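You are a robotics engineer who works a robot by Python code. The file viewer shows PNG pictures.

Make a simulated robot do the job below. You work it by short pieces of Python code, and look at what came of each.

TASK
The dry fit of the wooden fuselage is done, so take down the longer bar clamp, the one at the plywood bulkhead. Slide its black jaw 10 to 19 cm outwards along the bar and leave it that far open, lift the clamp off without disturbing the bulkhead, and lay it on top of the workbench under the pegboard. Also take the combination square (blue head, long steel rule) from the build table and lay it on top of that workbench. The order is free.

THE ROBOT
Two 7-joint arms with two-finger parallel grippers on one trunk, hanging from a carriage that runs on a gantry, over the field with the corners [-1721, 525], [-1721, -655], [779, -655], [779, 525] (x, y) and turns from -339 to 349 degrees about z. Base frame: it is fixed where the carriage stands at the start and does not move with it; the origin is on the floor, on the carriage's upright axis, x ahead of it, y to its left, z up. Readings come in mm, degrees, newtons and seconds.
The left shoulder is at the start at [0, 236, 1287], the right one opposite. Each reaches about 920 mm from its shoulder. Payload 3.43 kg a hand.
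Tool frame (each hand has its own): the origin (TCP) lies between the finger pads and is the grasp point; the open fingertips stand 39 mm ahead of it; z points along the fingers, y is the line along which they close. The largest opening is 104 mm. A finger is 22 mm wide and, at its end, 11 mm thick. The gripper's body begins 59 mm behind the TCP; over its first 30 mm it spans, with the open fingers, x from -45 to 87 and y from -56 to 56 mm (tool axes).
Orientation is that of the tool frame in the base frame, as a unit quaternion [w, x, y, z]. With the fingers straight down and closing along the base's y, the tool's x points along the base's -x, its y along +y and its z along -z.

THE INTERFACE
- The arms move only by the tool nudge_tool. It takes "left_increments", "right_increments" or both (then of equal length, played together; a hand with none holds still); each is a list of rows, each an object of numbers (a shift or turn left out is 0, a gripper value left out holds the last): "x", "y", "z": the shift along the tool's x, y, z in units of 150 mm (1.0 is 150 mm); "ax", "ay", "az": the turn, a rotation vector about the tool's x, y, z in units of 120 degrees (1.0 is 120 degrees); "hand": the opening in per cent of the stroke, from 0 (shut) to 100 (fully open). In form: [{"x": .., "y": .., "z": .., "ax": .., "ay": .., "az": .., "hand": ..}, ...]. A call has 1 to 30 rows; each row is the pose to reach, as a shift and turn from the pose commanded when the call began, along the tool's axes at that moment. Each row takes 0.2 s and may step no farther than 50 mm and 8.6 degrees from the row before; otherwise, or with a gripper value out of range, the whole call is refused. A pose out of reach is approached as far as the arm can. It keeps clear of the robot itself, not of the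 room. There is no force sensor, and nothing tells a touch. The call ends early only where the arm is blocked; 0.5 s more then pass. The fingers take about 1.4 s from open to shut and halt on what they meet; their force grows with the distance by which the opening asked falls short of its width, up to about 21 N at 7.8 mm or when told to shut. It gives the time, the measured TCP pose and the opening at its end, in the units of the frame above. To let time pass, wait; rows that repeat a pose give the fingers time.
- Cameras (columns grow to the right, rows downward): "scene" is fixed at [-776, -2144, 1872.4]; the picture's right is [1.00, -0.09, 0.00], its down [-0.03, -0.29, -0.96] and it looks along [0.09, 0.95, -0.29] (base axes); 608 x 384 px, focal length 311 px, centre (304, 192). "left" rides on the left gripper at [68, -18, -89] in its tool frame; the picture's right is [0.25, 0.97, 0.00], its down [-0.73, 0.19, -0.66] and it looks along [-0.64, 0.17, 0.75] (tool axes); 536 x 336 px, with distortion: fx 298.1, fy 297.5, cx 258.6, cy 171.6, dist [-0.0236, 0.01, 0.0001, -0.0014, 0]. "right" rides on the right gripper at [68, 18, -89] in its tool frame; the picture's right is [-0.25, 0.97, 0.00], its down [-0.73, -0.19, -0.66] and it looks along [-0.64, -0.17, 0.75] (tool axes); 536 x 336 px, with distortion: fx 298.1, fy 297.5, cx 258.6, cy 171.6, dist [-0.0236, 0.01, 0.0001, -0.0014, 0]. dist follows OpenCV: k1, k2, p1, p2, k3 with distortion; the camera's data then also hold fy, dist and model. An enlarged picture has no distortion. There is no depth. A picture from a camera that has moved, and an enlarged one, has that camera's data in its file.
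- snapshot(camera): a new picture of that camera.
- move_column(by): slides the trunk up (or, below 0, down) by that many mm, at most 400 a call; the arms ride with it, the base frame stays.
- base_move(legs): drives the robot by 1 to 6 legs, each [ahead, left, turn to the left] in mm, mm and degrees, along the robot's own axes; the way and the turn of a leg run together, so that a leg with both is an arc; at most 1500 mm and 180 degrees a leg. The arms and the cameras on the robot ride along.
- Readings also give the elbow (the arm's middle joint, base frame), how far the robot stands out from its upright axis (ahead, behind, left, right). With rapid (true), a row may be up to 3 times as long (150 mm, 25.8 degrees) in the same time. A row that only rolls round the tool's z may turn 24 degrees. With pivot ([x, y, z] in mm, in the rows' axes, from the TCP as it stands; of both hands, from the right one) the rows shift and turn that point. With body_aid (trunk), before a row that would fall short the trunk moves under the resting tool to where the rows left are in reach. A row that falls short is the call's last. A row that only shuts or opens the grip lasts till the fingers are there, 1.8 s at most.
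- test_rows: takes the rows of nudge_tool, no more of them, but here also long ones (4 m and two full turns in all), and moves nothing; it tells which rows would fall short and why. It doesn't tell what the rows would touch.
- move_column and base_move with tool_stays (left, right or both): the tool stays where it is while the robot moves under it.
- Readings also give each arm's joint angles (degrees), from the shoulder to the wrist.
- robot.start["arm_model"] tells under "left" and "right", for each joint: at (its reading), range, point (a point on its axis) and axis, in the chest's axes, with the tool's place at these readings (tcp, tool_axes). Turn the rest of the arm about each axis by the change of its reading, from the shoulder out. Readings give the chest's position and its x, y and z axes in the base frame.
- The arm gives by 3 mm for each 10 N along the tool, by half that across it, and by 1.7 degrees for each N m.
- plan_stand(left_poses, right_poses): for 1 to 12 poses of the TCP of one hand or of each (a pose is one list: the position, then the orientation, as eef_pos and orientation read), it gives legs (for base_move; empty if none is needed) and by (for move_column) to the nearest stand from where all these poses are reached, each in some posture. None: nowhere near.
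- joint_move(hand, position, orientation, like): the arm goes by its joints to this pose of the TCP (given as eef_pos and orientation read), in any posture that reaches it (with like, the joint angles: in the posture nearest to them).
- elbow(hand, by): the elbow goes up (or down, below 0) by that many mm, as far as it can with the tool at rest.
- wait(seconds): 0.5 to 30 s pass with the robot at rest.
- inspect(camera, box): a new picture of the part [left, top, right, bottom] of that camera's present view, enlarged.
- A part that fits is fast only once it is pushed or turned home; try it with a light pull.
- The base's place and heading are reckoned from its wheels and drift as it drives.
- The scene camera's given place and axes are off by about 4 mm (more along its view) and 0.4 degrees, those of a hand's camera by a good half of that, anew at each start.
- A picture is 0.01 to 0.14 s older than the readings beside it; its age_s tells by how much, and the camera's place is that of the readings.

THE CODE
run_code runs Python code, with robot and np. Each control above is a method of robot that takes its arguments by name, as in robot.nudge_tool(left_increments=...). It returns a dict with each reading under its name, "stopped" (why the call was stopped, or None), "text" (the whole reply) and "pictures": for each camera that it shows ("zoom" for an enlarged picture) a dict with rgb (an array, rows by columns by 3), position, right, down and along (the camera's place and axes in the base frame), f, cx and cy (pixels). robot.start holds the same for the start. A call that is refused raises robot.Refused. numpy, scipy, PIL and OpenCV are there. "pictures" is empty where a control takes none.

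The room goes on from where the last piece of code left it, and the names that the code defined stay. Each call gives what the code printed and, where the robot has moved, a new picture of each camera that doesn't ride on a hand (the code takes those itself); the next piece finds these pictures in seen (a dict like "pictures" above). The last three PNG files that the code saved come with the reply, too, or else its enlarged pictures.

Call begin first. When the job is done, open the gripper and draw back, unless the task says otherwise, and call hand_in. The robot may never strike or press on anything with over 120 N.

Request:
begin()

```text
The code runs in /workdir/runs/start0.
time_s: 0.0
left_eef_pos: [550.1, 344.0, 1001.3]
left_orientation: [0.0, 0.0, 1.0, 0.0]
left_width: 103.9
left_joint angles: [11.1, 20.7, 33.4, 63.9, 106.0, 163.8, 94.8]
left_elbow: [205.5, 274.5, 1073.9]
right_eef_pos: [390.7, -92.5, 1000.0]
right_orientation: [0.0, 0.0, 1.0, 0.001]
right_width: 104.3
right_joint angles: [-20.1, -29.7, 79.5, 68.2, 105.8, 163.9, 125.9]
right_elbow: [63.8, -212.1, 1071.2]
trunk travel left (down, up): [-300.0, 340.0]
robot x, y, heading: [-0.4, 3.3, -0.3]
stands out: [601.0, 162.0, 410.0, 338.0]
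chest position: [0.2, 0.7, 1285.8]
chest axes: [[1.0, 0.0, 0.0], [0.0, 1.0, 0.0], [0.0, 0.0, 1.0]]
at 0 s; pictures: scene
```

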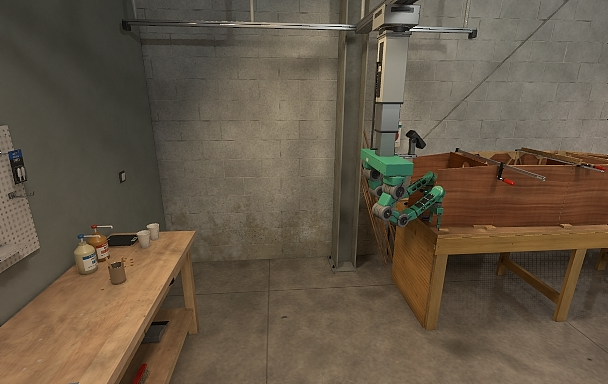

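```python
import json
from PIL import Image
print(robot.start.keys())
print({k:v for k,v in robot.start.items() if k not in('pictures','text')})
r=robot.inspect(camera='scene',box=[400,110,608,240])
Image.fromarray(r['pictures']['zoom']['rgb']).save('z1.png')
print({k:v for k,v in r['pictures']['zoom'].items() if k!='rgb'}, r['pictures']['zoom']['rgb'].shape)
for c in ['left','right']:
    r=robot.snapshot(camera=c)
    Image.fromarray(r['pictures'][c]['rgb']).save(c+'.png')
    print({k:v for k,v in r['pictures'][c].items() if k!='rgb'})
```

```text
dict_keys(['stopped', 'text', 'time_s', 'left_eef_pos', 'left_orientation', 'left_width', 'left_joint angles', 'left_elbow', 'right_eef_pos', 'right_orientation', 'right_width', 'right_joint angles', 'right_elbow', 'trunk travel left (down, up)', 'robot x, y, heading', 'stands out', 'chest position', 'chest axes', 'pictures', 'arm_model'])
{'stopped': None, 'time_s': 0.0, 'left_eef_pos': [550.1, 344.0, 1001.3], 'left_orientation': [0.0, 0.0, 1.0, 0.0], 'left_width': 103.9, 'left_joint angles': [11.1, 20.7, 33.4, 63.9, 106.0, 163.8, 94.8], 'left_elbow': [205.5, 274.5, 1073.9], 'right_eef_pos': [390.7, -92.5, 1000.0], 'right_orientation': [0.0, 0.0, 1.0, 0.001], 'right_width': 104.3, 'right_joint angles': [-20.1, -29.7, 79.5, 68.2, 105.8, 163.9, 125.9], 'right_elbow': [63.8, -212.1, 1071.2], 'trunk travel left (down, up)': [-300.0, 340.0], 'robot x, y, heading': [-0.4, 3.3, -0.3], 'stands out': [601.0, 162.0, 410.0, 338.0], 'chest position': [0.2, 0.7, 1285.8], 'chest axes': [[1.0, 0.0, 0.0], [0.0, 1.0, 0.0], [0.0, 0.0, 1.0]], 'arm_model': {'left': {'at': [11.11, 20.66, 33.41, 63.93, 105.96, 163.77, 94.79], 'range': [[-107.0, 107.0], [-66.0, 124.0], [-26.0, 95.0], [2.0, 147.0], [-164.0, 164.0], [-164.0, 164.0], [-172.0, 172.0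]], 'point': [[0.0, 235.9, 102.8], [0.0, 235.9, 0.0], [56.0, 246.9, -151.3], [206.1, 276.4, -215.8], [327.8, 300.3, -192.4], [549.6, 343.8, -72.1], [549.6, 343.8, -142.1]], 'axis': [[0.0, 0.0, 1.0], [0.1927, -0.9813, 0.0], [0.1927, -0.9813, 0.0], [0.1927, -0.9813, 0.0], [-0.8664, -0.1701, -0.4694], [-0.8627, 0.0732, 0.5004], [0.0003, 0.0008, 1.0]], 'slides': [False, False, False, False, False, False, False], 'tcp': [549.6, 343.7, -286.6], 'tool_axes': [[-1.0, 0.0006, 0.0003], [0.0006, 1.0, -0.0008], [-0.0003, -0.0008, -1.0]]}, 'right': {'at': [-20.09, -29.7, 79.53, 68.21, 105.82, 163.86, 125.91], 'range': [[-107.0, 107.0], [-66.0, 124.0], [-26.0, 95.0], [2.0, 147.0], [-164.0, 164.0], [-164.0, 164.0], [-172.0, 172.0]], 'point': [[0.0, -235.9, 102.8], [0.0, -235.9, 0.0], [-75.2, -263.4, -140.4], [63.5, -212.7, -216.1], [180.0, -170.1, -192.5], [392.3, -92.4, -72.2], [392.3, -92.4, -142.2]], 'axis': [[0.0, 0.0, -1.0], [0.3435, -0.9392, 0.0], [0.3435, -0.9392, 0.0], [0.3435, -0.9392, 0.0], [0.8289, 0.3032, 0.4701], [0.7013, 0.5079, -0.5002], [0.0, -0.0001, -1.0]], 'slides': [False, False, False, False, False, False, False], 'tcp': [392.3, -92.5, -286.6], 'tool_axes': [[-1.0, 0.0, 0.0], [0.0, 1.0, -0.0001], [0.0, -0.0001, -1.0]]}}}
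{'position': array([ -776. , -2144. ,  1872.4]), 'right': array([ 0.9955, -0.0947,  0.    ]), 'down': array([-0.0279, -0.293 , -0.9557]), 'along': array([ 0.0905,  0.9514, -0.2943]), 'f': 910.3, 'cx': -280.6, 'cy': 241.7, 'age_s': 0.047} (384, 608, 3)
{'position': array([ 481.5,  326.8, 1090. ]), 'right': array([-0.2516,  0.9678,  0.0015]), 'down': array([0.7301, 0.1888, 0.6567]), 'along': array([ 0.6353,  0.1663, -0.7542]), 'f': 298.1, 'cx': 258.6, 'cy': 171.6, 'fy': 297.5, 'dist': array([-0.0236,  0.01  ,  0.0001, -0.0014,  0.    ]), 'model': 'radial', 'age_s': 0.021}
{'position': array([ 324. ,  -73.4, 1089.2]), 'right': array([2.525e-01, 9.676e-01, 9.000e-04]), 'down': array([ 0.7289, -0.1908,  0.6575]), 'along': array([ 0.6364, -0.1653, -0.7534]), 'f': 298.1, 'cx': 258.6, 'cy': 171.6, 'fy': 297.5, 'dist': array([-0.0236,  0.01  ,  0.0001, -0.0014,  0.    ]), 'model': 'radial', 'age_s': 0.026}
at 0 s; pictures: z1.png, left.png, right.png
```

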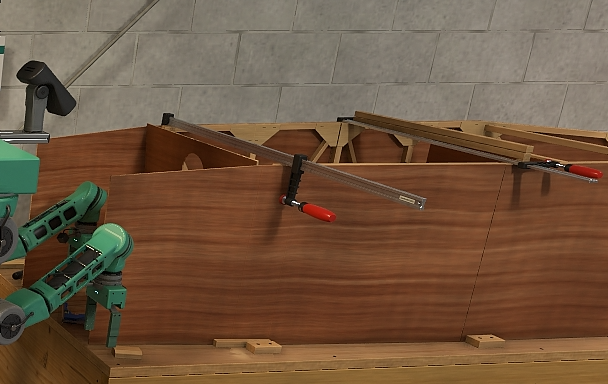

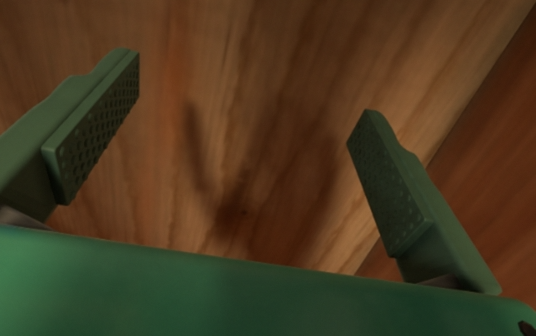

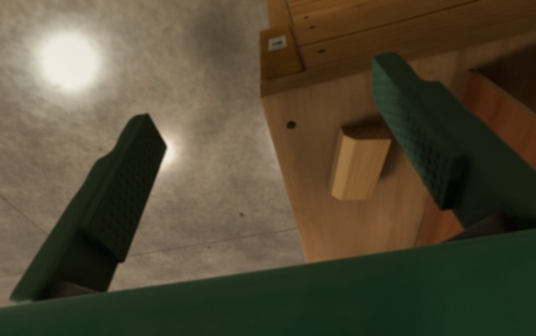

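```python
def zoom(cam,box,name):
    r=robot.inspect(camera=cam,box=box)
    p=r['pictures']['zoom']
    Image.fromarray(p['rgb']).save(name+'.png')
    return p
Z1=zoom('scene',[445,140,555,205],'z1')
Z2=zoom('scene',[390,170,500,240],'z2')
Z3=zoom('scene',[0,190,230,384],'z3')
for Z in (Z1,Z2,Z3): print({k:v for k,v in Z.items() if k!='rgb'},Z['rgb'].shape)
```

```text
{'position': array([ -776. , -2144. ,  1872.4]), 'right': array([ 0.9955, -0.0947,  0.    ]), 'down': array([-0.0279, -0.293 , -0.9557]), 'along': array([ 0.0905,  0.9514, -0.2943]), 'f': 1721.4, 'cx': -779.3, 'cy': 299.8, 'age_s': 0.047} (384, 608, 3)
{'position': array([ -776. , -2144. ,  1872.4]), 'right': array([ 0.9955, -0.0947,  0.    ]), 'down': array([-0.0279, -0.293 , -0.9557]), 'along': array([ 0.0905,  0.9514, -0.2943]), 'f': 1708.4, 'cx': -469.5, 'cy': 120.7, 'age_s': 0.047} (384, 608, 3)
{'position': array([ -776. , -2144. ,  1872.4]), 'right': array([ 0.9955, -0.0947,  0.    ]), 'down': array([-0.0279, -0.293 , -0.9557]), 'along': array([ 0.0905,  0.9514, -0.2943]), 'f': 616.4, 'cx': 601.7, 'cy': 4.0, 'age_s': 0.047} (384, 608, 3)
at 0 s; pictures: z1.png, z2.png, z3.png
```

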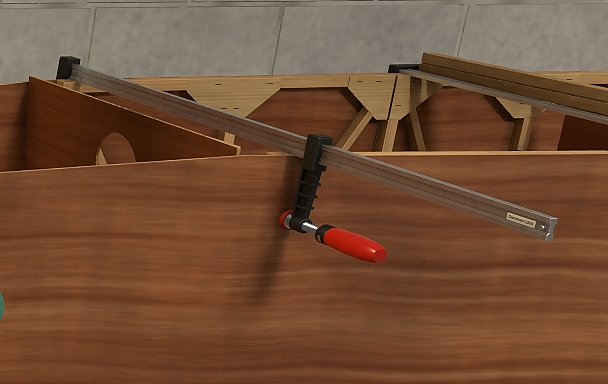

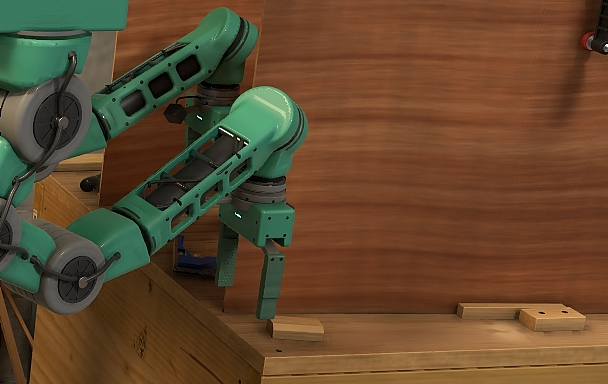

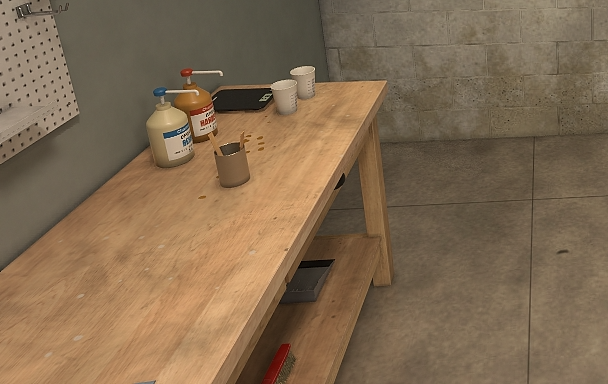

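```python
import cv2, time
from scipy.spatial.transform import Rotation as Rot, Slerp
np.set_printoptions(precision=1,suppress=True,linewidth=150)
ST={}
def upd(r):
    for k,v in r.items():
        if k not in('pictures','text','arm_model'): ST[k]=v
    return r
upd(robot.start)
def q2R(q): return Rot.from_quat([q[1],q[2],q[3],q[0]]).as_matrix()
def R2q(R):
    x,y,z,w=Rot.from_matrix(R).as_quat(); return [float(w),float(x),float(y),float(z)]
def ray(p,u,v):
    if 'dist' in p and p.get('dist') is not None:
        K=np.array([[p['f'],0,p['cx']],[0,p.get('fy',p['f']),p['cy']],[0,0,1]])
        n=cv2.undistortPoints(np.array([[[u,v]]],float),K,np.array(p['dist'],float))[0,0]
    else: n=[(u-p['cx'])/p['f'],(v-p['cy'])/p['f']]
    d=np.array(p['right'])*n[0]+np.array(p['down'])*n[1]+np.array(p['along'])
    return np.array(p['position'],float),d/np.linalg.norm(d)
def onplane(p,u,v,ax,val):
    o,d=ray(p,u,v); return o+d*(val-o[ax])/d[ax]
def onz(p,u,v,z): return onplane(p,u,v,2,z)
def proj(p,X):
    d=np.array(X,float)-p['position']; x=d@p['right'];y=d@p['down'];z=d@p['along']
    x/=z;y/=z
    if 'dist' in p and p.get('dist') is not None:
        k1,k2,p1,p2,k3=p['dist']; r2=x*x+y*y; s=1+k1*r2+k2*r2*r2
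        x,y=x*s+2*p1*x*y+p2*(r2+2*x*x), y*s+p1*(r2+2*y*y)+2*p2*x*y
    return np.array([p['cx']+p['f']*x,p['cy']+p.get('fy',p['f'])*y])
def tri(*obs):
    A=np.zeros((3,3));b=np.zeros(3);rs=[]
    for p,u,v in obs:
        o,d=ray(p,u,v);M=np.eye(3)-np.outer(d,d);A+=M;b+=M@o;rs.append((o,M))
    X=np.linalg.solve(A,b)
    return X,[round(float(np.linalg.norm(M@(X-o))),1) for o,M in rs]
PIC={}
def snap(cam,name=None,scale=1,flip=False):
    r=robot.snapshot(camera=cam); p=r['pictures'][cam]
    name=name or cam; PIC[name]=p
    im=Image.fromarray(p['rgb'])
    if scale!=1: im=im.resize((int(im.width*scale),int(im.height*scale)),Image.LANCZOS)
    im.save(name+'.png'); return p
def zoom(cam,box,name):
    r=robot.inspect(camera=cam,box=box); p=r['pictures']['zoom']; PIC[name]=p
    Image.fromarray(p['rgb']).save(name+'.png'); return p
def show():
    for h in('left','right'):
        R=q2R(ST[h+'_orientation'])
        print(h,ST[h+'_eef_pos'],'x',np.round(R[:,0],2).tolist(),'y',np.round(R[:,1],2).tolist(),'z',np.round(R[:,2],2).tolist(),'w',ST[h+'_width'],'j',ST[h+'_joint angles'],'el',ST[h+'_elbow'])
    print('base',ST['robot x, y, heading'],'chest',ST['chest position'],'trunk',ST['trunk travel left (down, up)'],'out',ST['stands out'],'t',ST['time_s'],'stopped',ST['stopped'])
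S=robot.start['pictures']['scene']
for z in (850,900,950):
    print(z,'table corner',onz(Z2,266,357,z),'table edge far right',onz(S,608,232,z),'fus corner',onz(Z2,223,312,z), 'blue',onz(Z2,195,265,z))
print('leg foot',onz(S,431,329,0),onz(S,561,321,0))
print('bench foot',onz(Z3,385,286,0))
for z in (800,850,900,950): print(z,onz(Z3,388,81,z),onz(Z3,212,383,z),onz(Z3,0,270,z))
```

```text
850 table corner [459.1 -58.1 850. ] table edge far right [1819.5 -130.6  850. ] fus corner [474.6  98.4 850. ] blue [519.9 281.8 850. ]
900 table corner [ 398.7 -160.2  900. ] table edge far right [1692.5 -229.1  900. ] fus corner [413.5 -11.2 900. ] blue [456.5 163.2 900. ]
950 table corner [ 338.3 -262.2  950. ] table edge far right [1565.6 -327.5  950. ] fus corner [ 352.3 -120.9  950. ] blue [393.2  44.6 950. ]
leg foot [492.5 -90.5   0. ] [1667.  -104.3    0. ]
bench foot [-1472.8    33.3     0. ]
800 [-1445.1   312.6   800. ] [-1452.1 -1133.4   800. ] [-2131.5  -751.9   800. ]
850 [-1413.9   198.    850. ] [-1420.6 -1180.5   850. ] [-2068.3  -816.8   850. ]
900 [-1382.7    83.5   900. ] [-1389.1 -1227.6   900. ] [-2005.1  -881.7   900. ]
950 [-1351.5   -31.1   950. ] [-1357.5 -1274.7   950. ] [-1941.9  -946.6   950. ]
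at 0 s; pictures: none, as the robot has not moved
```

```python
R0=snap('right','r0',2);L0=snap('left','l0',2)
print(tri((Z2,279,351),(R0,291,125)))
print(tri((Z2,266,357),(R0,262,96)))
print(robot.start['text'])
```

```text
(array([464. , -80.9, 869.8]), [0.7, 0.7])
(array([433.6, -99. , 869.6]), [1.3, 1.3])
time_s: 0.0
left_eef_pos: [550.1, 344.0, 1001.3]
left_orientation: [0.0, 0.0, 1.0, 0.0]
left_width: 103.9
left_joint angles: [11.1, 20.7, 33.4, 63.9, 106.0, 163.8, 94.8]
left_elbow: [205.5, 274.5, 1073.9]
right_eef_pos: [390.7, -92.5, 1000.0]
right_orientation: [0.0, 0.0, 1.0, 0.001]
right_width: 104.3
right_joint angles: [-20.1, -29.7, 79.5, 68.2, 105.8, 163.9, 125.9]
right_elbow: [63.8, -212.1, 1071.2]
trunk travel left (down, up): [-300.0, 340.0]
robot x, y, heading: [-0.4, 3.3, -0.3]
stands out: [601.0, 162.0, 410.0, 338.0]
chest position: [0.2, 0.7, 1285.8]
chest axes: [[1.0, 0.0, 0.0], [0.0, 1.0, 0.0], [0.0, 0.0, 1.0]]
at 0 s; pictures: r0.png, l0.png
```

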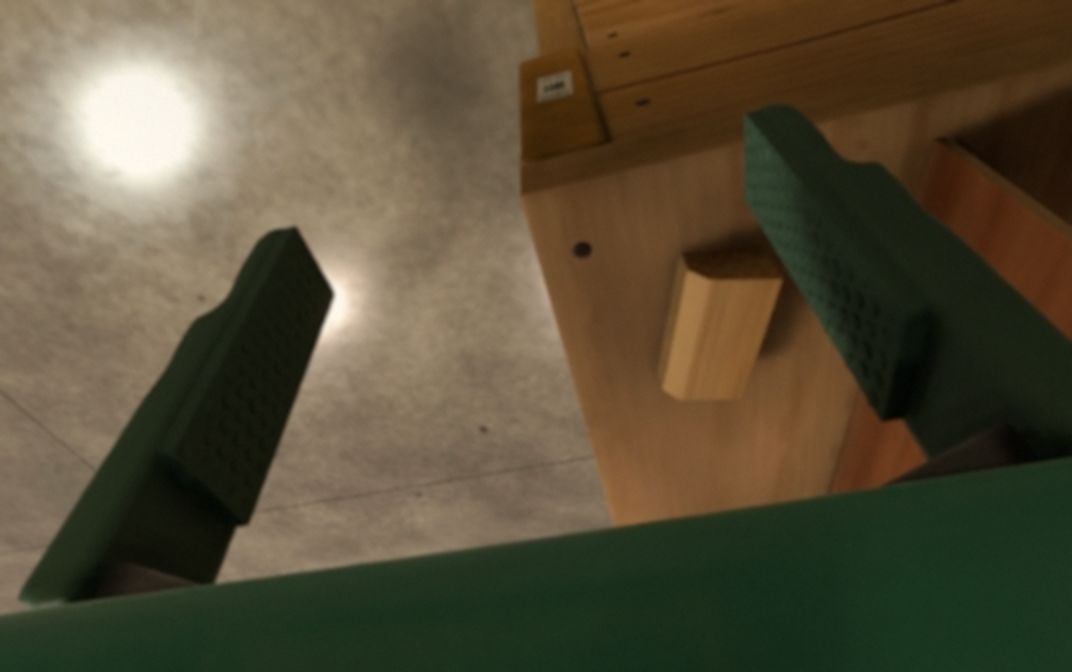

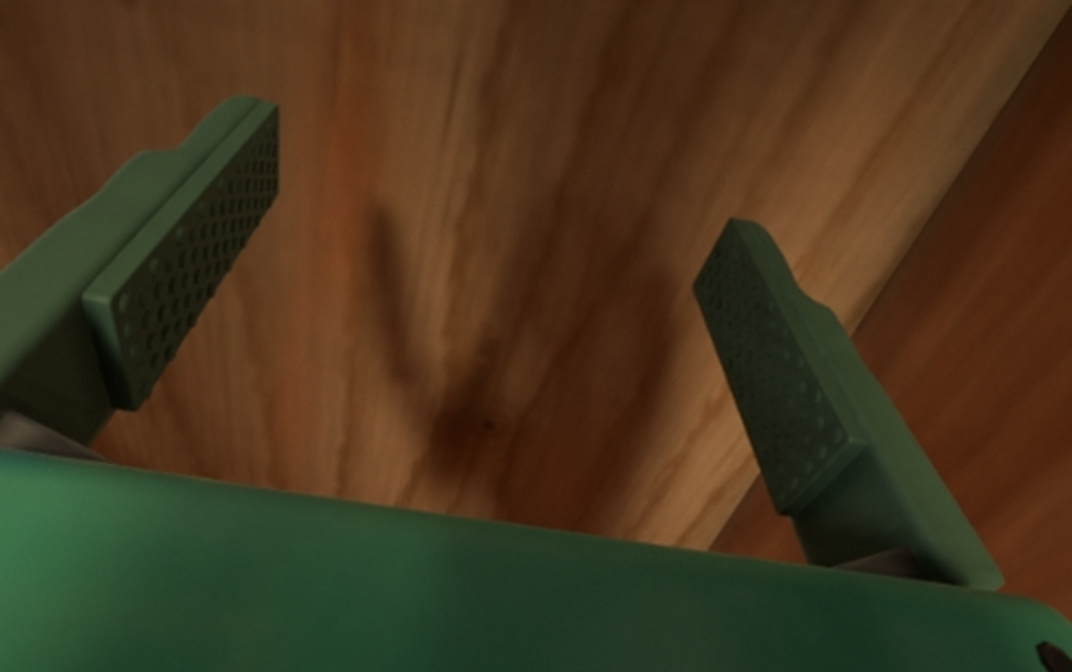

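```python
print('bottom corner',onz(Z2,223,312,870),tri((Z2,223,312),(R0,470,70)))
print('bottom edge',onz(Z2,455,317,870))
Z0=zoom('scene',[400,110,608,240],'z0')
for y in (55,30,0): print(y,'top corner',onplane(Z0,111,176,1,y),'jaw',onplane(Z1,318,150,1,y-20),'pad',onplane(Z1,287,218,1,y))
for z in (1250,1280,1300,1320): print(z,'fixed',onz(Z1,72,68,z),'jaw',onz(Z1,318,150,z),'end',onz(Z1,553,228,z),'bulk',onz(Z1,30,76,z),onz(Z1,240,147,z))
```

```text
bottom corner [450.2  54.6 870. ] (array([453.4,  62.1, 866.5]), [0.8, 0.8])
bottom edge [776.8   5.3 870. ]
55 top corner [ 453.    55.  1340.7] jaw [ 953.6   35.  1370.4] pad [ 942.3   55.  1268.8]
30 top corner [ 439.    30.  1346.7] jaw [ 933.8   10.  1376.2] pad [ 922.8   30.  1275.6]
0 top corner [ 422.2    0.  1354. ] jaw [ 909.9  -20.  1383.1] pad [ 899.3    0.  1283.9]
1250 fixed [1428.5 1403.9 1250. ] jaw [1368.6  557.8 1250. ] end [1333.    33.9 1250. ] bulk [1281.5 1314.7 1250. ] [1251.8  593.6 1250. ]
1280 fixed [1322.2 1232.9 1280. ] jaw [1265.2  427.6 1280. ] end [1231.3  -71.1 1280. ] bulk [1182.4 1148.  1280. ] [1154.   461.6 1280. ]
1300 fixed [1251.4 1118.9 1300. ] jaw [1196.3  340.8 1300. ] end [1163.5 -141.1 1300. ] bulk [1116.3 1036.9 1300. ] [1088.9  373.7 1300. ]
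1320 fixed [1180.6 1004.9 1320. ] jaw [1127.4  254.  1320. ] end [1095.8 -211.  1320. ] bulk [1050.1  925.7 1320. ] [1023.7  285.7 1320. ]
at 0 s; pictures: z0.png
```

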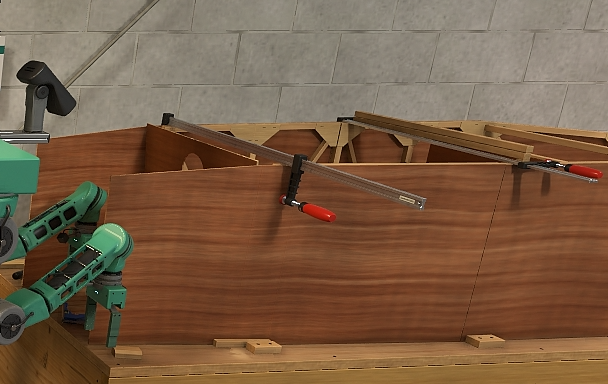

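```python
r=upd(robot.base_move(legs=[[-300,0,0]]));show()
L1=snap('left','l1',2);R1=snap('right','r1',2)
```

```text
left [252.9, 343.6, 999.1] x [-1.0, 0.0, 0.0] y [0.0, 1.0, 0.0] z [-0.0, 0.0, -1.0] w 103.9 j [11.1, 20.7, 33.4, 63.9, 106.0, 163.8, 94.8] el [-88.3, 277.8, 1071.2]
right [95.3, -92.4, 1000.9] x [-1.0, 0.0, 0.0] y [0.0, 1.0, 0.0] z [0.0, 0.0, -1.0] w 104.3 j [-20.1, -29.7, 79.5, 68.2, 105.8, 163.9, 125.9] el [-234.5, -212.6, 1071.4]
base [-293.8, 1.2, 0.1] chest [-295.5, -0.9, 1287.1] trunk [-300.0, 340.0] out [601.0, 162.0, 410.0, 338.0] t 2.3 stopped None
at 2 s; pictures: scene, l1.png, r1.png
```

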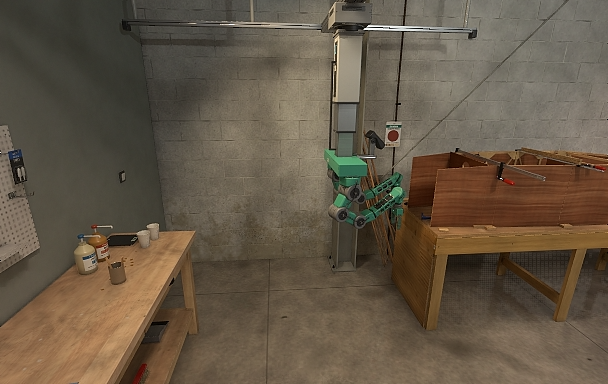

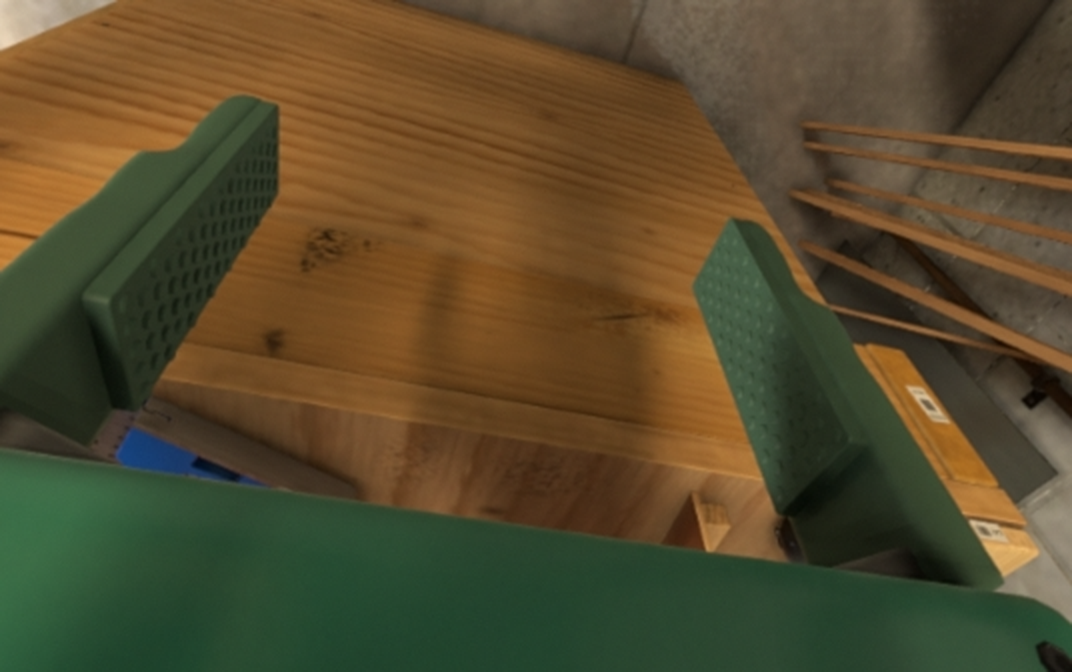

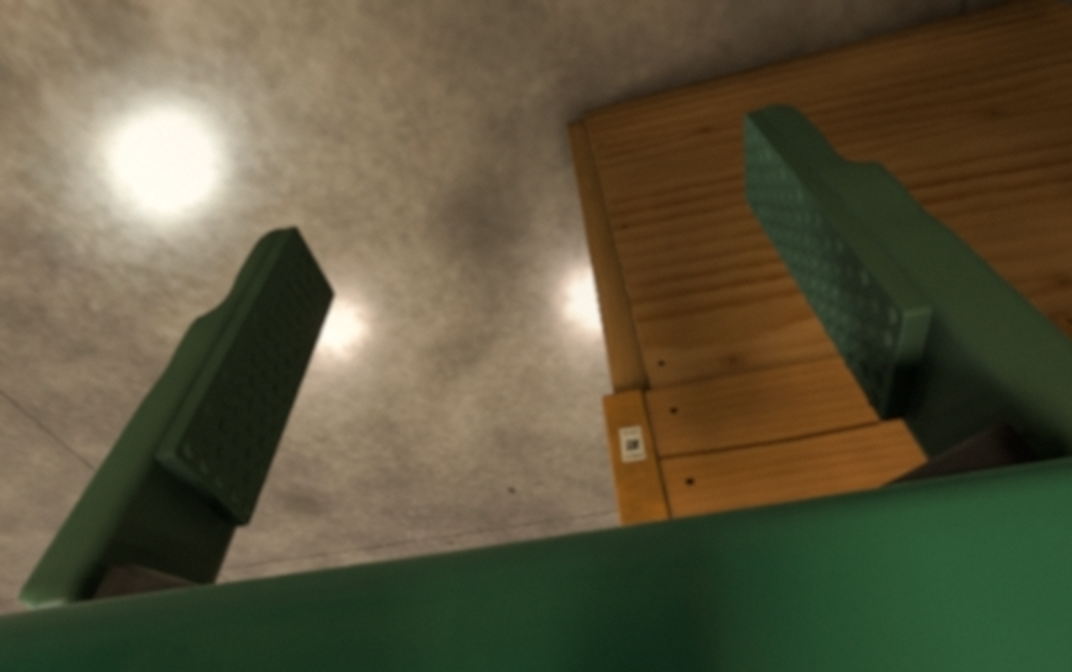

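```python
def pose(h): return np.array(ST[h+'_eef_pos'],float), q2R(ST[h+'_orientation'])
def mkrows(h,wps,step=40,astep=7,grip=None,start=None,minrows=1):
    """wps: list of (pos,R); absolute. returns rows relative to current pose"""
    p0,R0_=start if start is not None else pose(h)
    rows=[];pp,RR=p0,R0_
    for p,R in wps:
        p=pp if p is None else np.array(p,float); R=RR if R is None else R
        rv=Rot.from_matrix(RR.T@R).as_rotvec()
        n=max(minrows,int(np.ceil(max(np.linalg.norm(p-pp)/step,np.degrees(np.linalg.norm(rv))/astep))))
        for i in range(1,n+1):
            t=i/n; pi=pp+(p-pp)*t; Ri=RR@Rot.from_rotvec(rv*t).as_matrix()
            rows.append((pi,Ri))
        pp,RR=p,R
    return rows
def rel(rows,p0,R0_,grip=None):
    out=[]
    for pi,Ri in rows:
        d=R0_.T@(pi-p0)/150; a=np.degrees(Rot.from_matrix(R0_.T@Ri).as_rotvec())/120
        row=dict(x=float(d[0]),y=float(d[1]),z=float(d[2]),ax=float(a[0]),ay=float(a[1]),az=float(a[2]))
        if grip is not None: row['hand']=float(grip)
        out.append(row)
    return out
def path(h,wps,step=40,astep=7,grip=None,test=False,**kw):
    rows=mkrows(h,wps,step,astep)
    p0,R0_=pose(h)
    if test:
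        k=max(1,int(np.ceil(len(rows)/30)))
        rr=rows[k-1::k]
        if len(rows)%k: rr=rr+[rows[-1]]
        r=robot.test_rows(**{h+'_increments':rel(rr[-30:],p0,R0_)})
        print(r['text']); return r
    for i in range(0,len(rows),30):
        ch=rows[i:i+30]
        r=upd(robot.nudge_tool(**{h+'_increments':rel(ch,p0,R0_,grip)},**kw))
        p0,R0_=ch[-1]
        e=np.linalg.norm(pose(h)[0]-p0)
        if r['stopped'] or e>12:
            print('STOP',r['stopped'],'err',round(e,1),r['text'][:400]); return r
    return r
def go(h,p=None,R=None,**kw): return path(h,[(p,R)],**kw)
def grip(h,v,n=1):
    return upd(robot.nudge_tool(**{h+'_increments':[{'hand':float(v)}]*n}))
def frame(z,x=None,y=None):
    z=np.array(z,float);z/=np.linalg.norm(z)
    if x is not None:
        x=np.array(x,float);x-=z*(x@z);x/=np.linalg.norm(x);y=np.cross(z,x)
    else:
        y=np.array(y,float);y-=z*(y@z);y/=np.linalg.norm(y);x=np.cross(y,z)
    return np.column_stack([x,y,z])
def Rz(a): return Rot.from_euler('z',a,degrees=True).as_matrix()
def Ry(a): return Rot.from_euler('y',a,degrees=True).as_matrix()
def Rx(a): return Rot.from_euler('x',a,degrees=True).as_matrix()
DOWN=frame([0,0,-1],x=[-1,0,0])
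r=upd(robot.move_column(by=300));show()
L2=snap('left','l2',2);R2=snap('right','r2',2)
```

```text
left [252.8, 344.0, 1299.5] x [-1.0, 0.0, -0.0] y [0.0, 1.0, -0.0] z [0.0, -0.0, -1.0] w 103.9 j [11.1, 19.7, 36.5, 61.7, 106.6, 163.1, 95.5] el [-94.6, 275.0, 1374.8]
right [96.0, -91.7, 1300.4] x [-1.0, 0.0, 0.0] y [0.0, 1.0, 0.0] z [0.0, 0.0, -1.0] w 104.3 j [-20.1, -30.5, 81.6, 66.8, 106.5, 163.1, 126.6] el [-233.2, -211.6, 1368.0]
base [-294.3, 1.2, 0.1] chest [-296.1, -0.3, 1582.3] trunk [-600.0, 40.0] out [601.0, 164.0, 410.0, 338.0] t 6.6 stopped None
at 7 s; pictures: scene, l2.png, r2.png
```

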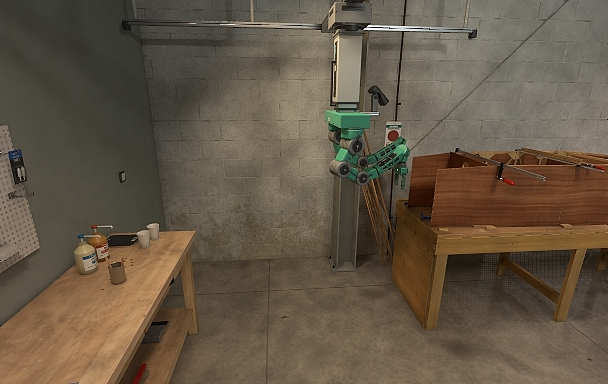

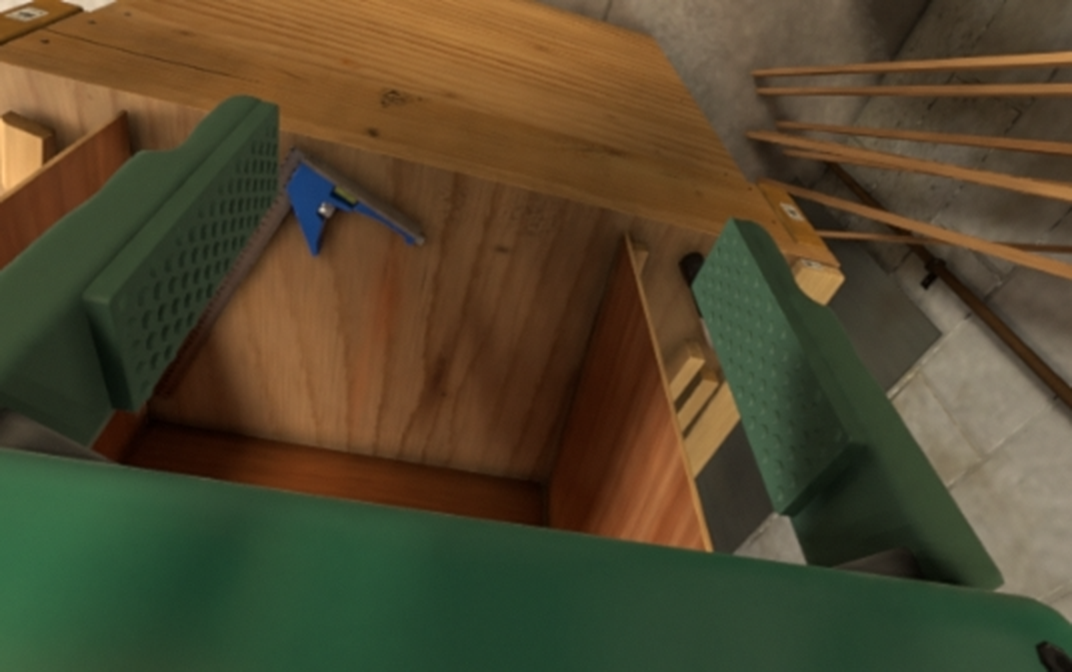

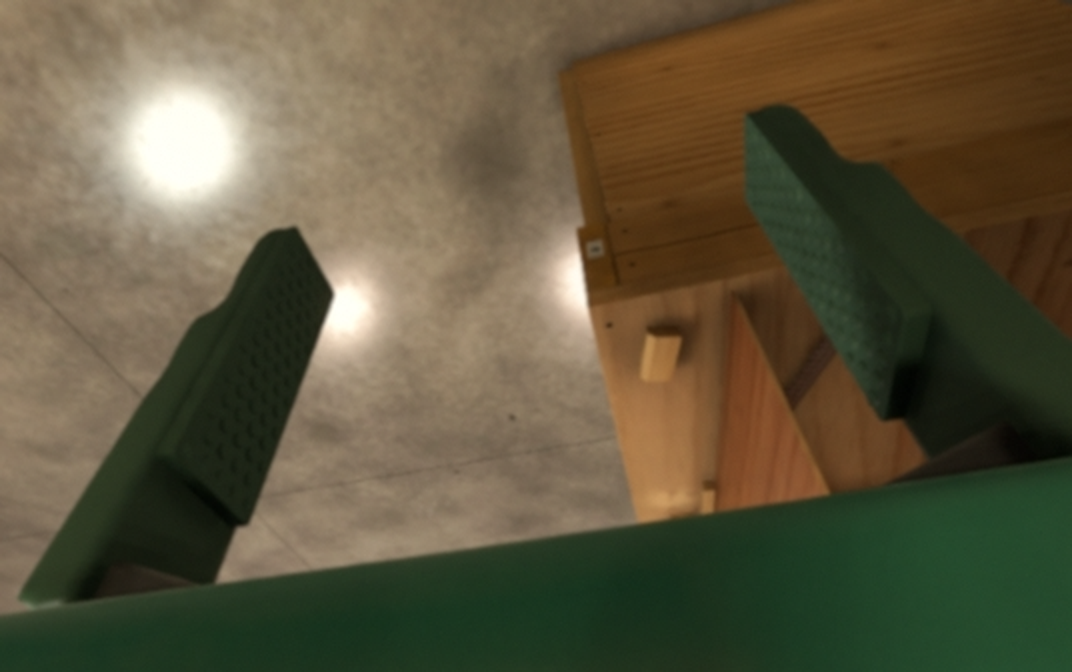

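```python
SQ=zoom('left',[60,50,250,220],'sq0')
for nm,(u,v) in dict(corner=(298,153),tip=(424,240),t45=(316,254),rule_end=(160,395),bulkL=(147,423),bulkR=(547,482),far=(628,235),near=(125,113)).items():
    print(nm,onz(L2,u/2,v/2,875))
go('left',[380,300,1650],Ry(-20)@DOWN,test=True)
```

```text
corner [449.4 189.1 875. ]
tip [510.7 312.3 875. ]
t45 [554.5 208.8 875. ]
rule_end [815.3  27.2 875. ]
bulkL [876.    3.5 875. ]
bulkR [864.7 544.1 875. ]
far [453.9 506.2 875. ]
near [449.6  43.5 875. ]
every row is in reach
at 7 s; pictures: scene, sq0.png
```

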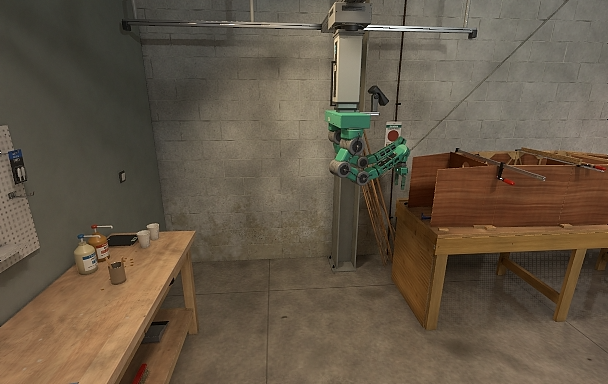

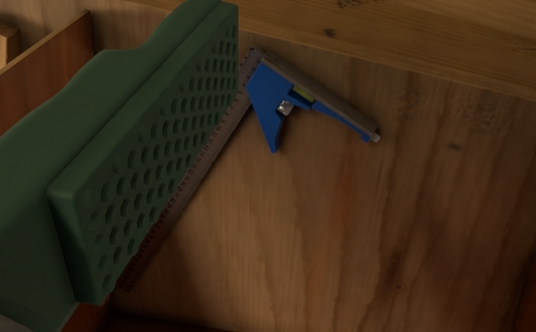

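```python
path('left',[([260,330,1550],Ry(-10)@DOWN),([380,300,1650],Ry(-20)@DOWN)]);show()
L3=snap('left','l3',2)
```

```text
left [377.3, 297.6, 1649.8] x [-0.94, 0.0, -0.34] y [-0.0, 1.0, 0.0] z [0.34, 0.0, -0.94] w 103.9 j [6.0, 75.5, 32.9, 22.8, 124.0, 145.4, 117.0] el [-1.4, 269.4, 1632.6]
right [95.8, -91.6, 1300.6] x [-1.0, 0.0, 0.0] y [0.0, 1.0, 0.0] z [0.0, 0.0, -1.0] w 104.3 j [-20.1, -30.2, 80.4, 67.5, 107.0, 162.6, 127.1] el [-234.7, -211.4, 1371.1]
base [-294.3, 1.2, 0.1] chest [-296.6, -0.8, 1586.5] trunk [-600.0, 40.0] out [699.0, 163.0, 365.0, 338.0] t 9.3 stopped None
at 9 s; pictures: scene, l3.png
```

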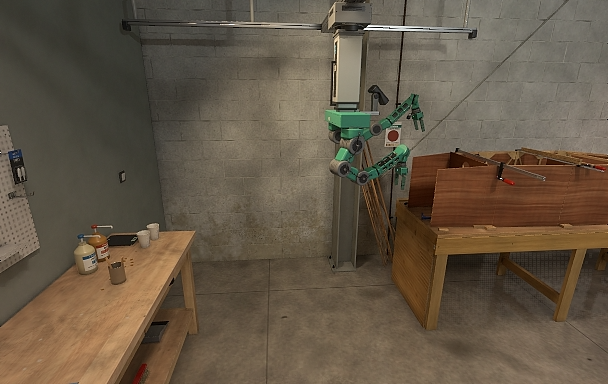

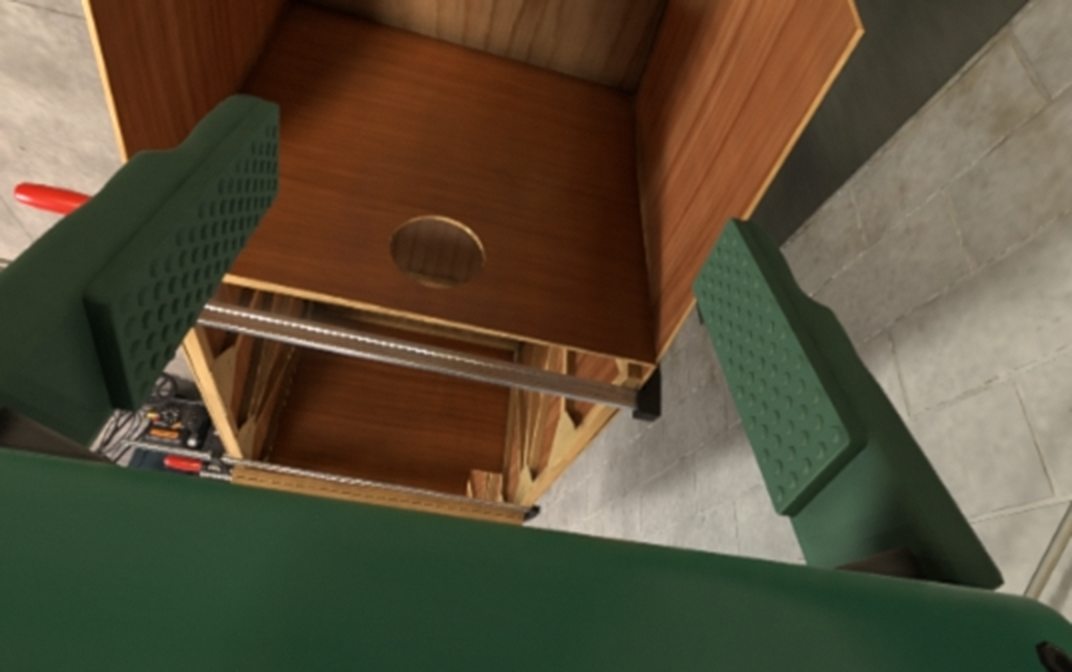

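```python
print('fixed',tri((L3,647/2,415/2),(Z1,68,59)))
print('bulk far top',tri((L3,655/2,363/2),(Z1,30,77)))
print('handle end',tri((L3,16/2,192/2),(Z1,384,256)))
print('far front top',tri((L3,862/2,32/2),(S,411,157)))
F=zoom('left',[270,150,380,230],'fz')
```

```text
fixed (array([ 902.8,  570.5, 1413.5]), [2.5, 2.5])
bulk far top (array([ 824.4,  544.6, 1387.7]), [1.1, 1.1])
handle end (array([ 901.4, -181.3, 1282.7]), [3.0, 3.0])
far front top (array([ 446.2,  509.4, 1352.2]), [7.0, 7.0])
at 9 s; pictures: fz.png
```

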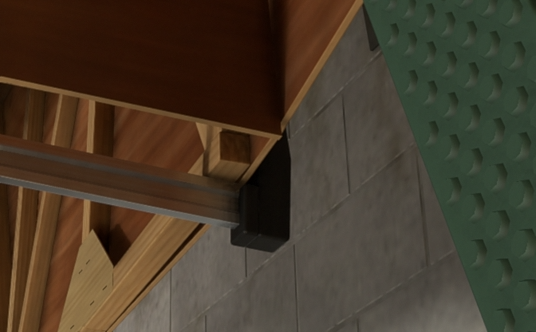

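```python
path('right',[([200,-250,1450],Ry(-30)@DOWN)])
upd(robot.base_move(legs=[[200,0,0]]))
path('right',[([600,-150,1480],Rz(10)@Ry(-35)@DOWN)]);show()
R4=snap('right','r4',2);L4=snap('left','l4',2)
```

```text
left [578.3, 300.8, 1651.0] x [-0.94, -0.0, -0.34] y [-0.0, 1.0, -0.0] z [0.34, 0.0, -0.94] w 103.9 j [6.0, 73.4, 33.9, 24.2, 124.3, 145.2, 117.2] el [198.3, 269.7, 1628.6]
right [600.4, -151.0, 1478.8] x [-0.81, -0.14, -0.57] y [-0.17, 0.98, -0.0] z [0.57, 0.1, -0.82] w 104.3 j [-6.2, 32.5, 46.2, 47.6, 145.7, 111.4, 140.9] el [156.3, -206.5, 1461.3]
base [-96.7, 1.3, 0.0] chest [-95.9, 0.6, 1593.1] trunk [-606.0, 34.0] out [737.0, 94.0, 366.0, 314.0] t 14.6 stopped None
at 15 s; pictures: scene, r4.png, l4.png
```

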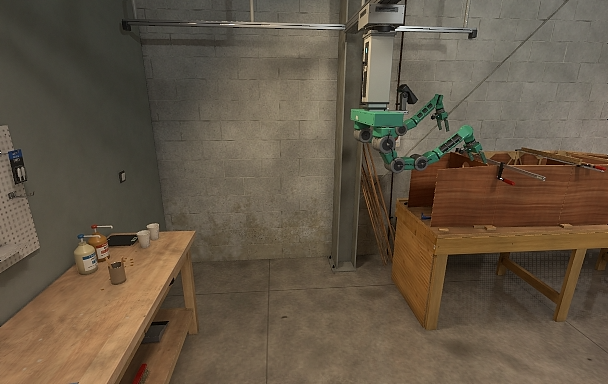

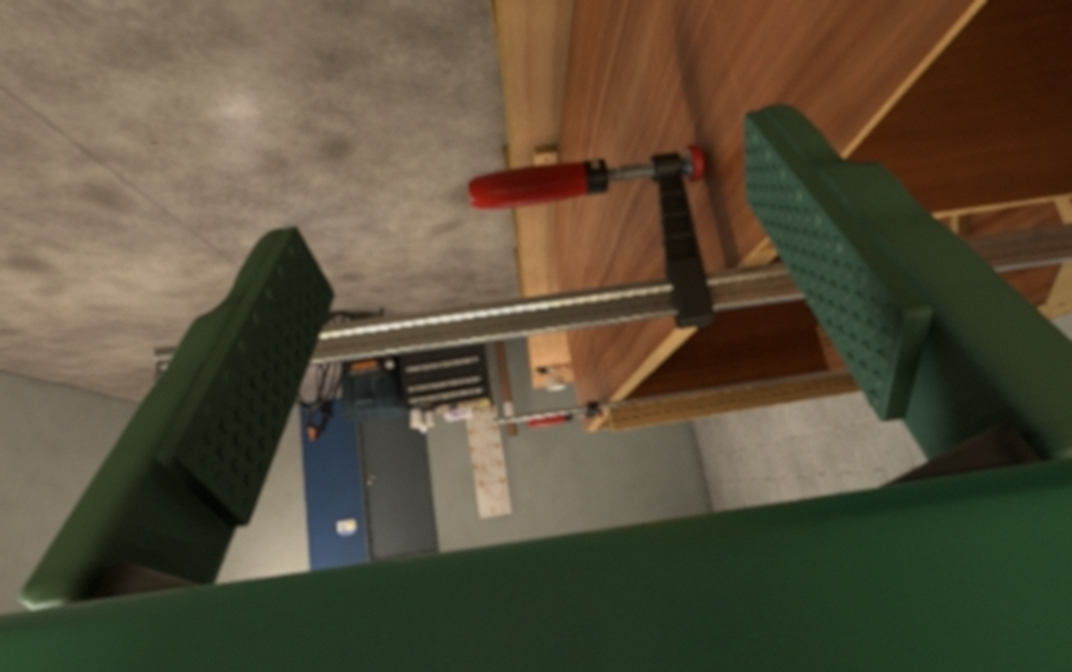

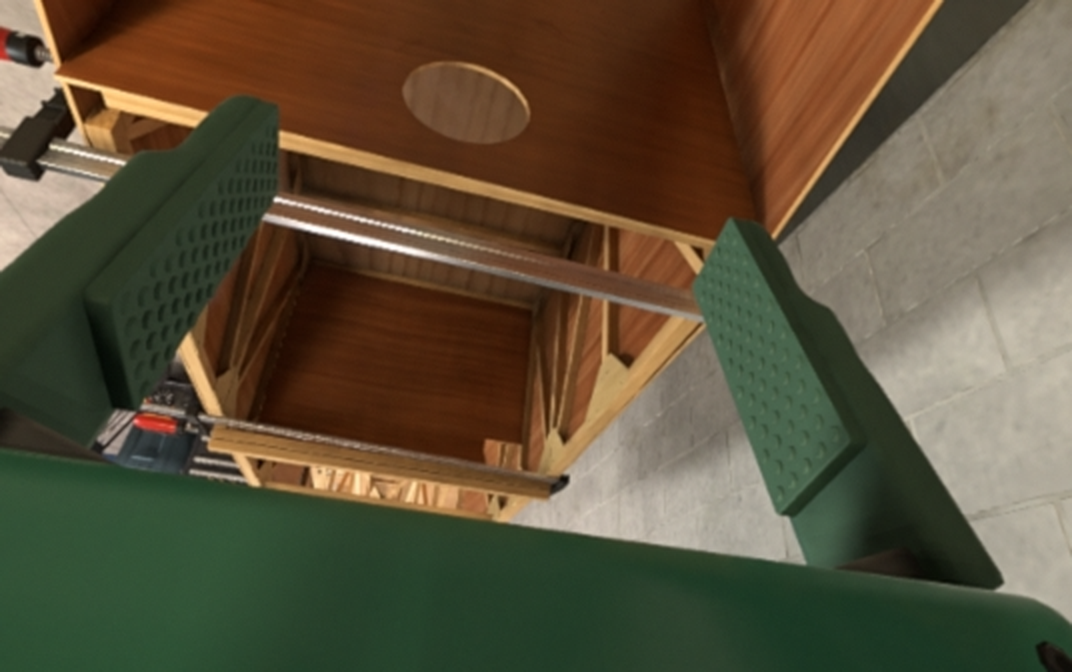

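```python
J1=zoom('right',[225,55,400,175],'j1')
J2=zoom('left',[0,0,130,110],'j2')
J3=zoom('scene',[488,155,552,195],'j3')
```

```text
at 15 s; pictures: j1.png, j2.png, j3.png
```

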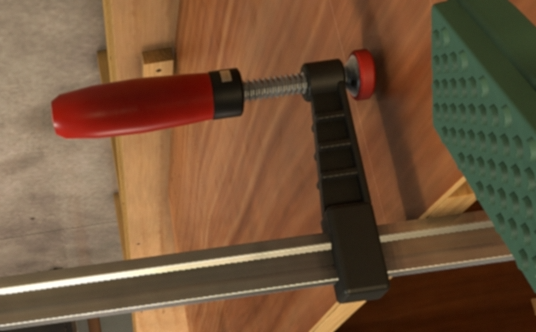

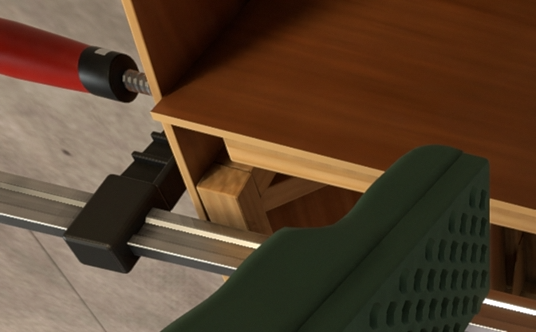

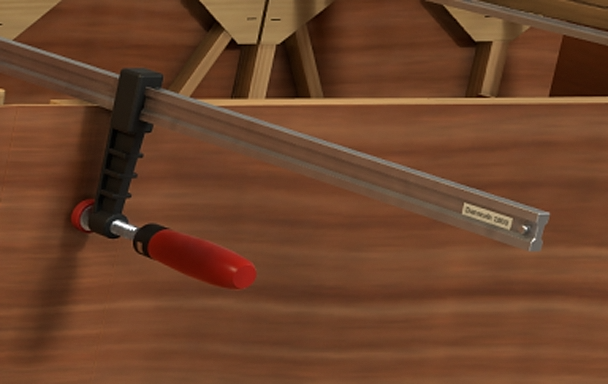

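```python
print('jaw top corner -x,-y',tri((J1,338,293),(J2,64,237),(J3,137,74)))
print('jaw top corner -x,+y',tri((J1,387,288),(J2,110,251),(J3,122,69)))
print('white mark',tri((J1,223,76),(J2,103,52),(J3,140,245)))
print('handle end',tri((J1,54,118),(J3,244,276)))
print('pad',tri((J1,363,74),(J3,82,215)))
print('bar end',tri((R4,154/2,350/2),(J3,533,250)), onplane(J3,536,212,0,897),onplane(J3,533,250,0,897),onplane(J3,549,213,0,906))
print('bulk near top',tri((J2,153,112),(J3,3,90)))
for u,v in [(0,279),(0,322),(320,233),(325,279),(480,212),(500,255)]: print((u,v),onplane(J1,u,v,0,897))
for u,v in [(338,293),(387,288),(323,208),(372,203),(304,66),(342,60),(375,74),(52,115),(243,92),(212,95),(130,76),(130,132)]: print((u,v),onplane(J1,u,v,0,897))
```

```text
jaw top corner -x,-y (array([ 886.6,  -42.8, 1409.3]), [3.4, 1.2, 3.5])
jaw top corner -x,+y (array([ 888.3,  -20.8, 1410.1]), [5.6, 2.8, 5.2])
white mark (array([ 885. ,  -80. , 1281.8]), [4.4, 2.8, 3.2])
handle end (array([ 904.4, -169.8, 1280.4]), [2.1, 2.1])
pad (array([ 903.1,    5.1, 1282.7]), [2.5, 2.5])
bar end (array([ 898.6, -412.9, 1367.5]), [3.5, 3.5]) [ 897.  -408.9 1389. ] [ 897.  -413.2 1364.3] [ 906.  -409.3 1388.2]
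bulk near top (array([ 818.4,   10.8, 1382.5]), [1.0, 1.0])
(0, 279) [ 897.  -209.5 1374.6]
(0, 322) [ 897.  -212.  1397.7]
(320, 233) [ 897.   -40.4 1376.1]
(325, 279) [ 897.   -43.  1401.2]
(480, 212) [ 897.    43.7 1377.9]
(500, 255) [ 897.    47.7 1402.6]
(338, 293) [ 897.   -38.1 1409.6]
(387, 288) [ 897.   -13.  1410.9]
(323, 208) [ 897.   -35.9 1362.6]
(372, 203) [ 897.   -10.1 1364. ]
(304, 66) [ 897.   -28.8 1278.5]
(342, 60) [ 897.    -7.5 1278.4]
(375, 74) [ 897.     8.3 1289.9]
(52, 115) [ 897.  -170.6 1284.9]
(243, 92) [ 897.   -64.8 1288.6]
(212, 95) [ 897.   -81.9 1287.6]
(130, 76) [ 897.  -124.6 1268.4]
(130, 132) [ 897.  -129.7 1302.2]
at 15 s; pictures: none, as the robot has not moved
```

```python
path('right',[([330,-300,1330],DOWN)])
upd(robot.base_move(legs=[[-200,0,0]]))
path('left',[([220,270,1600],DOWN),([200,250,1320],DOWN)])
upd(robot.move_column(by=-230));show()
```

```text
STOP None err 318.9 time_s: 19.8
left_eef_pos: [294.0, 284.8, 1622.7]
left_orientation: [0.087, 0.0, 0.996, 0.002]
left_width: 103.9
left_joint angles: [4.8, 53.7, 71.7, 2.8, 105.7, 164.9, 100.3]
left_elbow: [-59.8, 256.7, 1632.6]
left hand out of reach, approached as far as the arm can: row 3 (row 3: joint 4, 6 at its end (1 is at the shoulder); short by 12.0 mm and 2.0 degrees)
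right_eef_pos: [128.2, -299.2, 1329.6
left [295.0, 284.9, 1393.6] x [-0.99, 0.0, -0.17] y [-0.0, 1.0, 0.0] z [0.17, 0.0, -0.99] w 103.9 j [4.8, 52.5, 71.9, 3.7, 105.6, 165.0, 100.3] el [-60.0, 256.1, 1403.6]
right [129.5, -297.9, 1100.2] x [-1.0, -0.01, -0.0] y [-0.01, 1.0, -0.0] z [0.0, -0.0, -1.0] w 104.3 j [8.4, -27.9, 83.4, 62.0, 109.0, 160.4, 100.6] el [-218.3, -249.3, 1175.0]
base [-297.1, -4.2, 0.1] chest [-298.4, -0.6, 1378.4] trunk [-387.0, 253.0] out [628.0, 154.0, 349.0, 365.0] t 23.2 stopped None
at 23 s; pictures: scene
```

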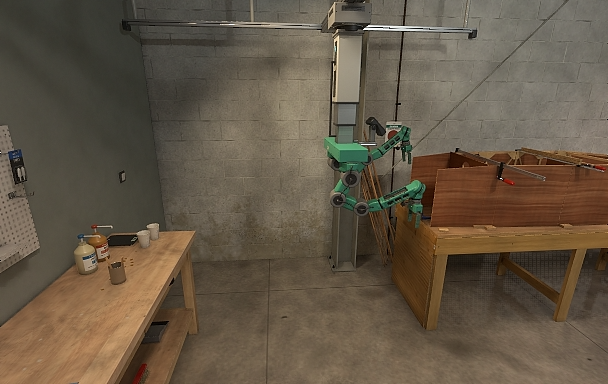

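```python
class Halt(Exception): pass
def path(h,wps,step=40,astep=7,grip=None,test=False,tol=12,**kw):
    rows=mkrows(h,wps,step,astep)
    p0,R0_=pose(h)
    if test:
        k=max(1,int(np.ceil(len(rows)/29)))
        rr=rows[k-1::k]
        if len(rows)%k: rr=rr+[rows[-1]]
        r=robot.test_rows(**{h+'_increments':rel(rr,p0,R0_)})
        print(len(rr),'rows:',r['text']); return r
    for i in range(0,len(rows),30):
        ch=rows[i:i+30]
        r=upd(robot.nudge_tool(**{h+'_increments':rel(ch,p0,R0_,grip)},**kw))
        p0,R0_=ch[-1]
        e=np.linalg.norm(pose(h)[0]-p0)
        if r['stopped'] or e>tol or 'out of reach' in r['text']:
            print('STOP',r['stopped'],'err',round(e,1),[l for l in r['text'].split('\n') if 'reach' in l or 'block' in l]); show(); raise Halt()
    return r
AM=robot.start['arm_model']
def fk(h,q):
    m=AM[h]; T=np.eye(4); pts=[]; axs=[]
    for i in range(7):
        p=np.array(m['point'][i]);a=np.array(m['axis'][i]);a=a/np.linalg.norm(a)
        pts.append(T[:3,:3]@p+T[:3,3]); axs.append(T[:3,:3]@a)
        R=Rot.from_rotvec(a*np.radians(q[i]-m['at'][i])).as_matrix()
        Ti=np.eye(4);Ti[:3,:3]=R;Ti[:3,3]=p-R@p
        T=T@Ti
    tcp=T[:3,:3]@np.array(m['tcp'])+T[:3,3]
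    R=T[:3,:3]@np.array(m['tool_axes']).T
    return tcp,R,np.array(pts),np.array(axs)
def chest(): return np.array(ST['chest position']),np.array(ST['chest axes']).T
def armpts(h):
    c,C=chest(); t,R,p,a=fk(h,ST[h+'_joint angles']); return np.vstack([p,t])@C.T+c
print(armpts('left'),armpts('right'))
path('left',[([280,250,1150],DOWN)]);
upd(robot.base_move(legs=[[170,0,0]]));
path('left',[([500,200,1090],Ry(15)@DOWN)]);show()
L5=snap('left','l5',2)
```

```text
[[-299.3  235.3 1481.2]
 [-299.3  235.3 1378.4]
 [-171.5  246.5 1280. ]
 [ -59.7  256.4 1402.3]
 [  57.9  266.7 1447.1]
 [ 258.5  284.2 1605.2]
 [ 270.5  284.4 1536.2]
 [ 295.2  284.7 1393.8]] [[-297.5 -236.5 1481.2]
 [-297.5 -236.5 1378.4]
 [-372.4 -225.7 1235.6]
 [-219.5 -247.7 1174.8]
 [ -96.5 -265.4 1197.2]
 [ 128.4 -297.7 1315.4]
 [ 128.8 -297.8 1245.4]
 [ 129.7 -298.2 1101. ]]
left [501.4, 201.0, 1090.4] x [-0.96, -0.0, 0.26] y [0.0, 1.0, 0.0] z [-0.26, 0.0, -0.96] w 103.9 j [-2.9, 59.9, 21.2, 12.9, 126.2, 140.9, 128.5] el [180.1, 222.7, 1311.3]
right [301.7, -299.8, 1099.5] x [-1.0, -0.0, -0.01] y [0.0, 1.0, -0.0] z [0.01, -0.0, -1.0] w 104.3 j [8.4, -28.0, 84.0, 61.5, 108.7, 160.6, 100.3] el [-48.0, -247.7, 1173.9]
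base [-122.6, 0.7, 0.0] chest [-124.7, 0.6, 1375.7] trunk [-389.0, 251.0] out [749.0, 154.0, 310.0, 365.0] t 27.9 stopped None
at 28 s; pictures: scene, l5.png
```

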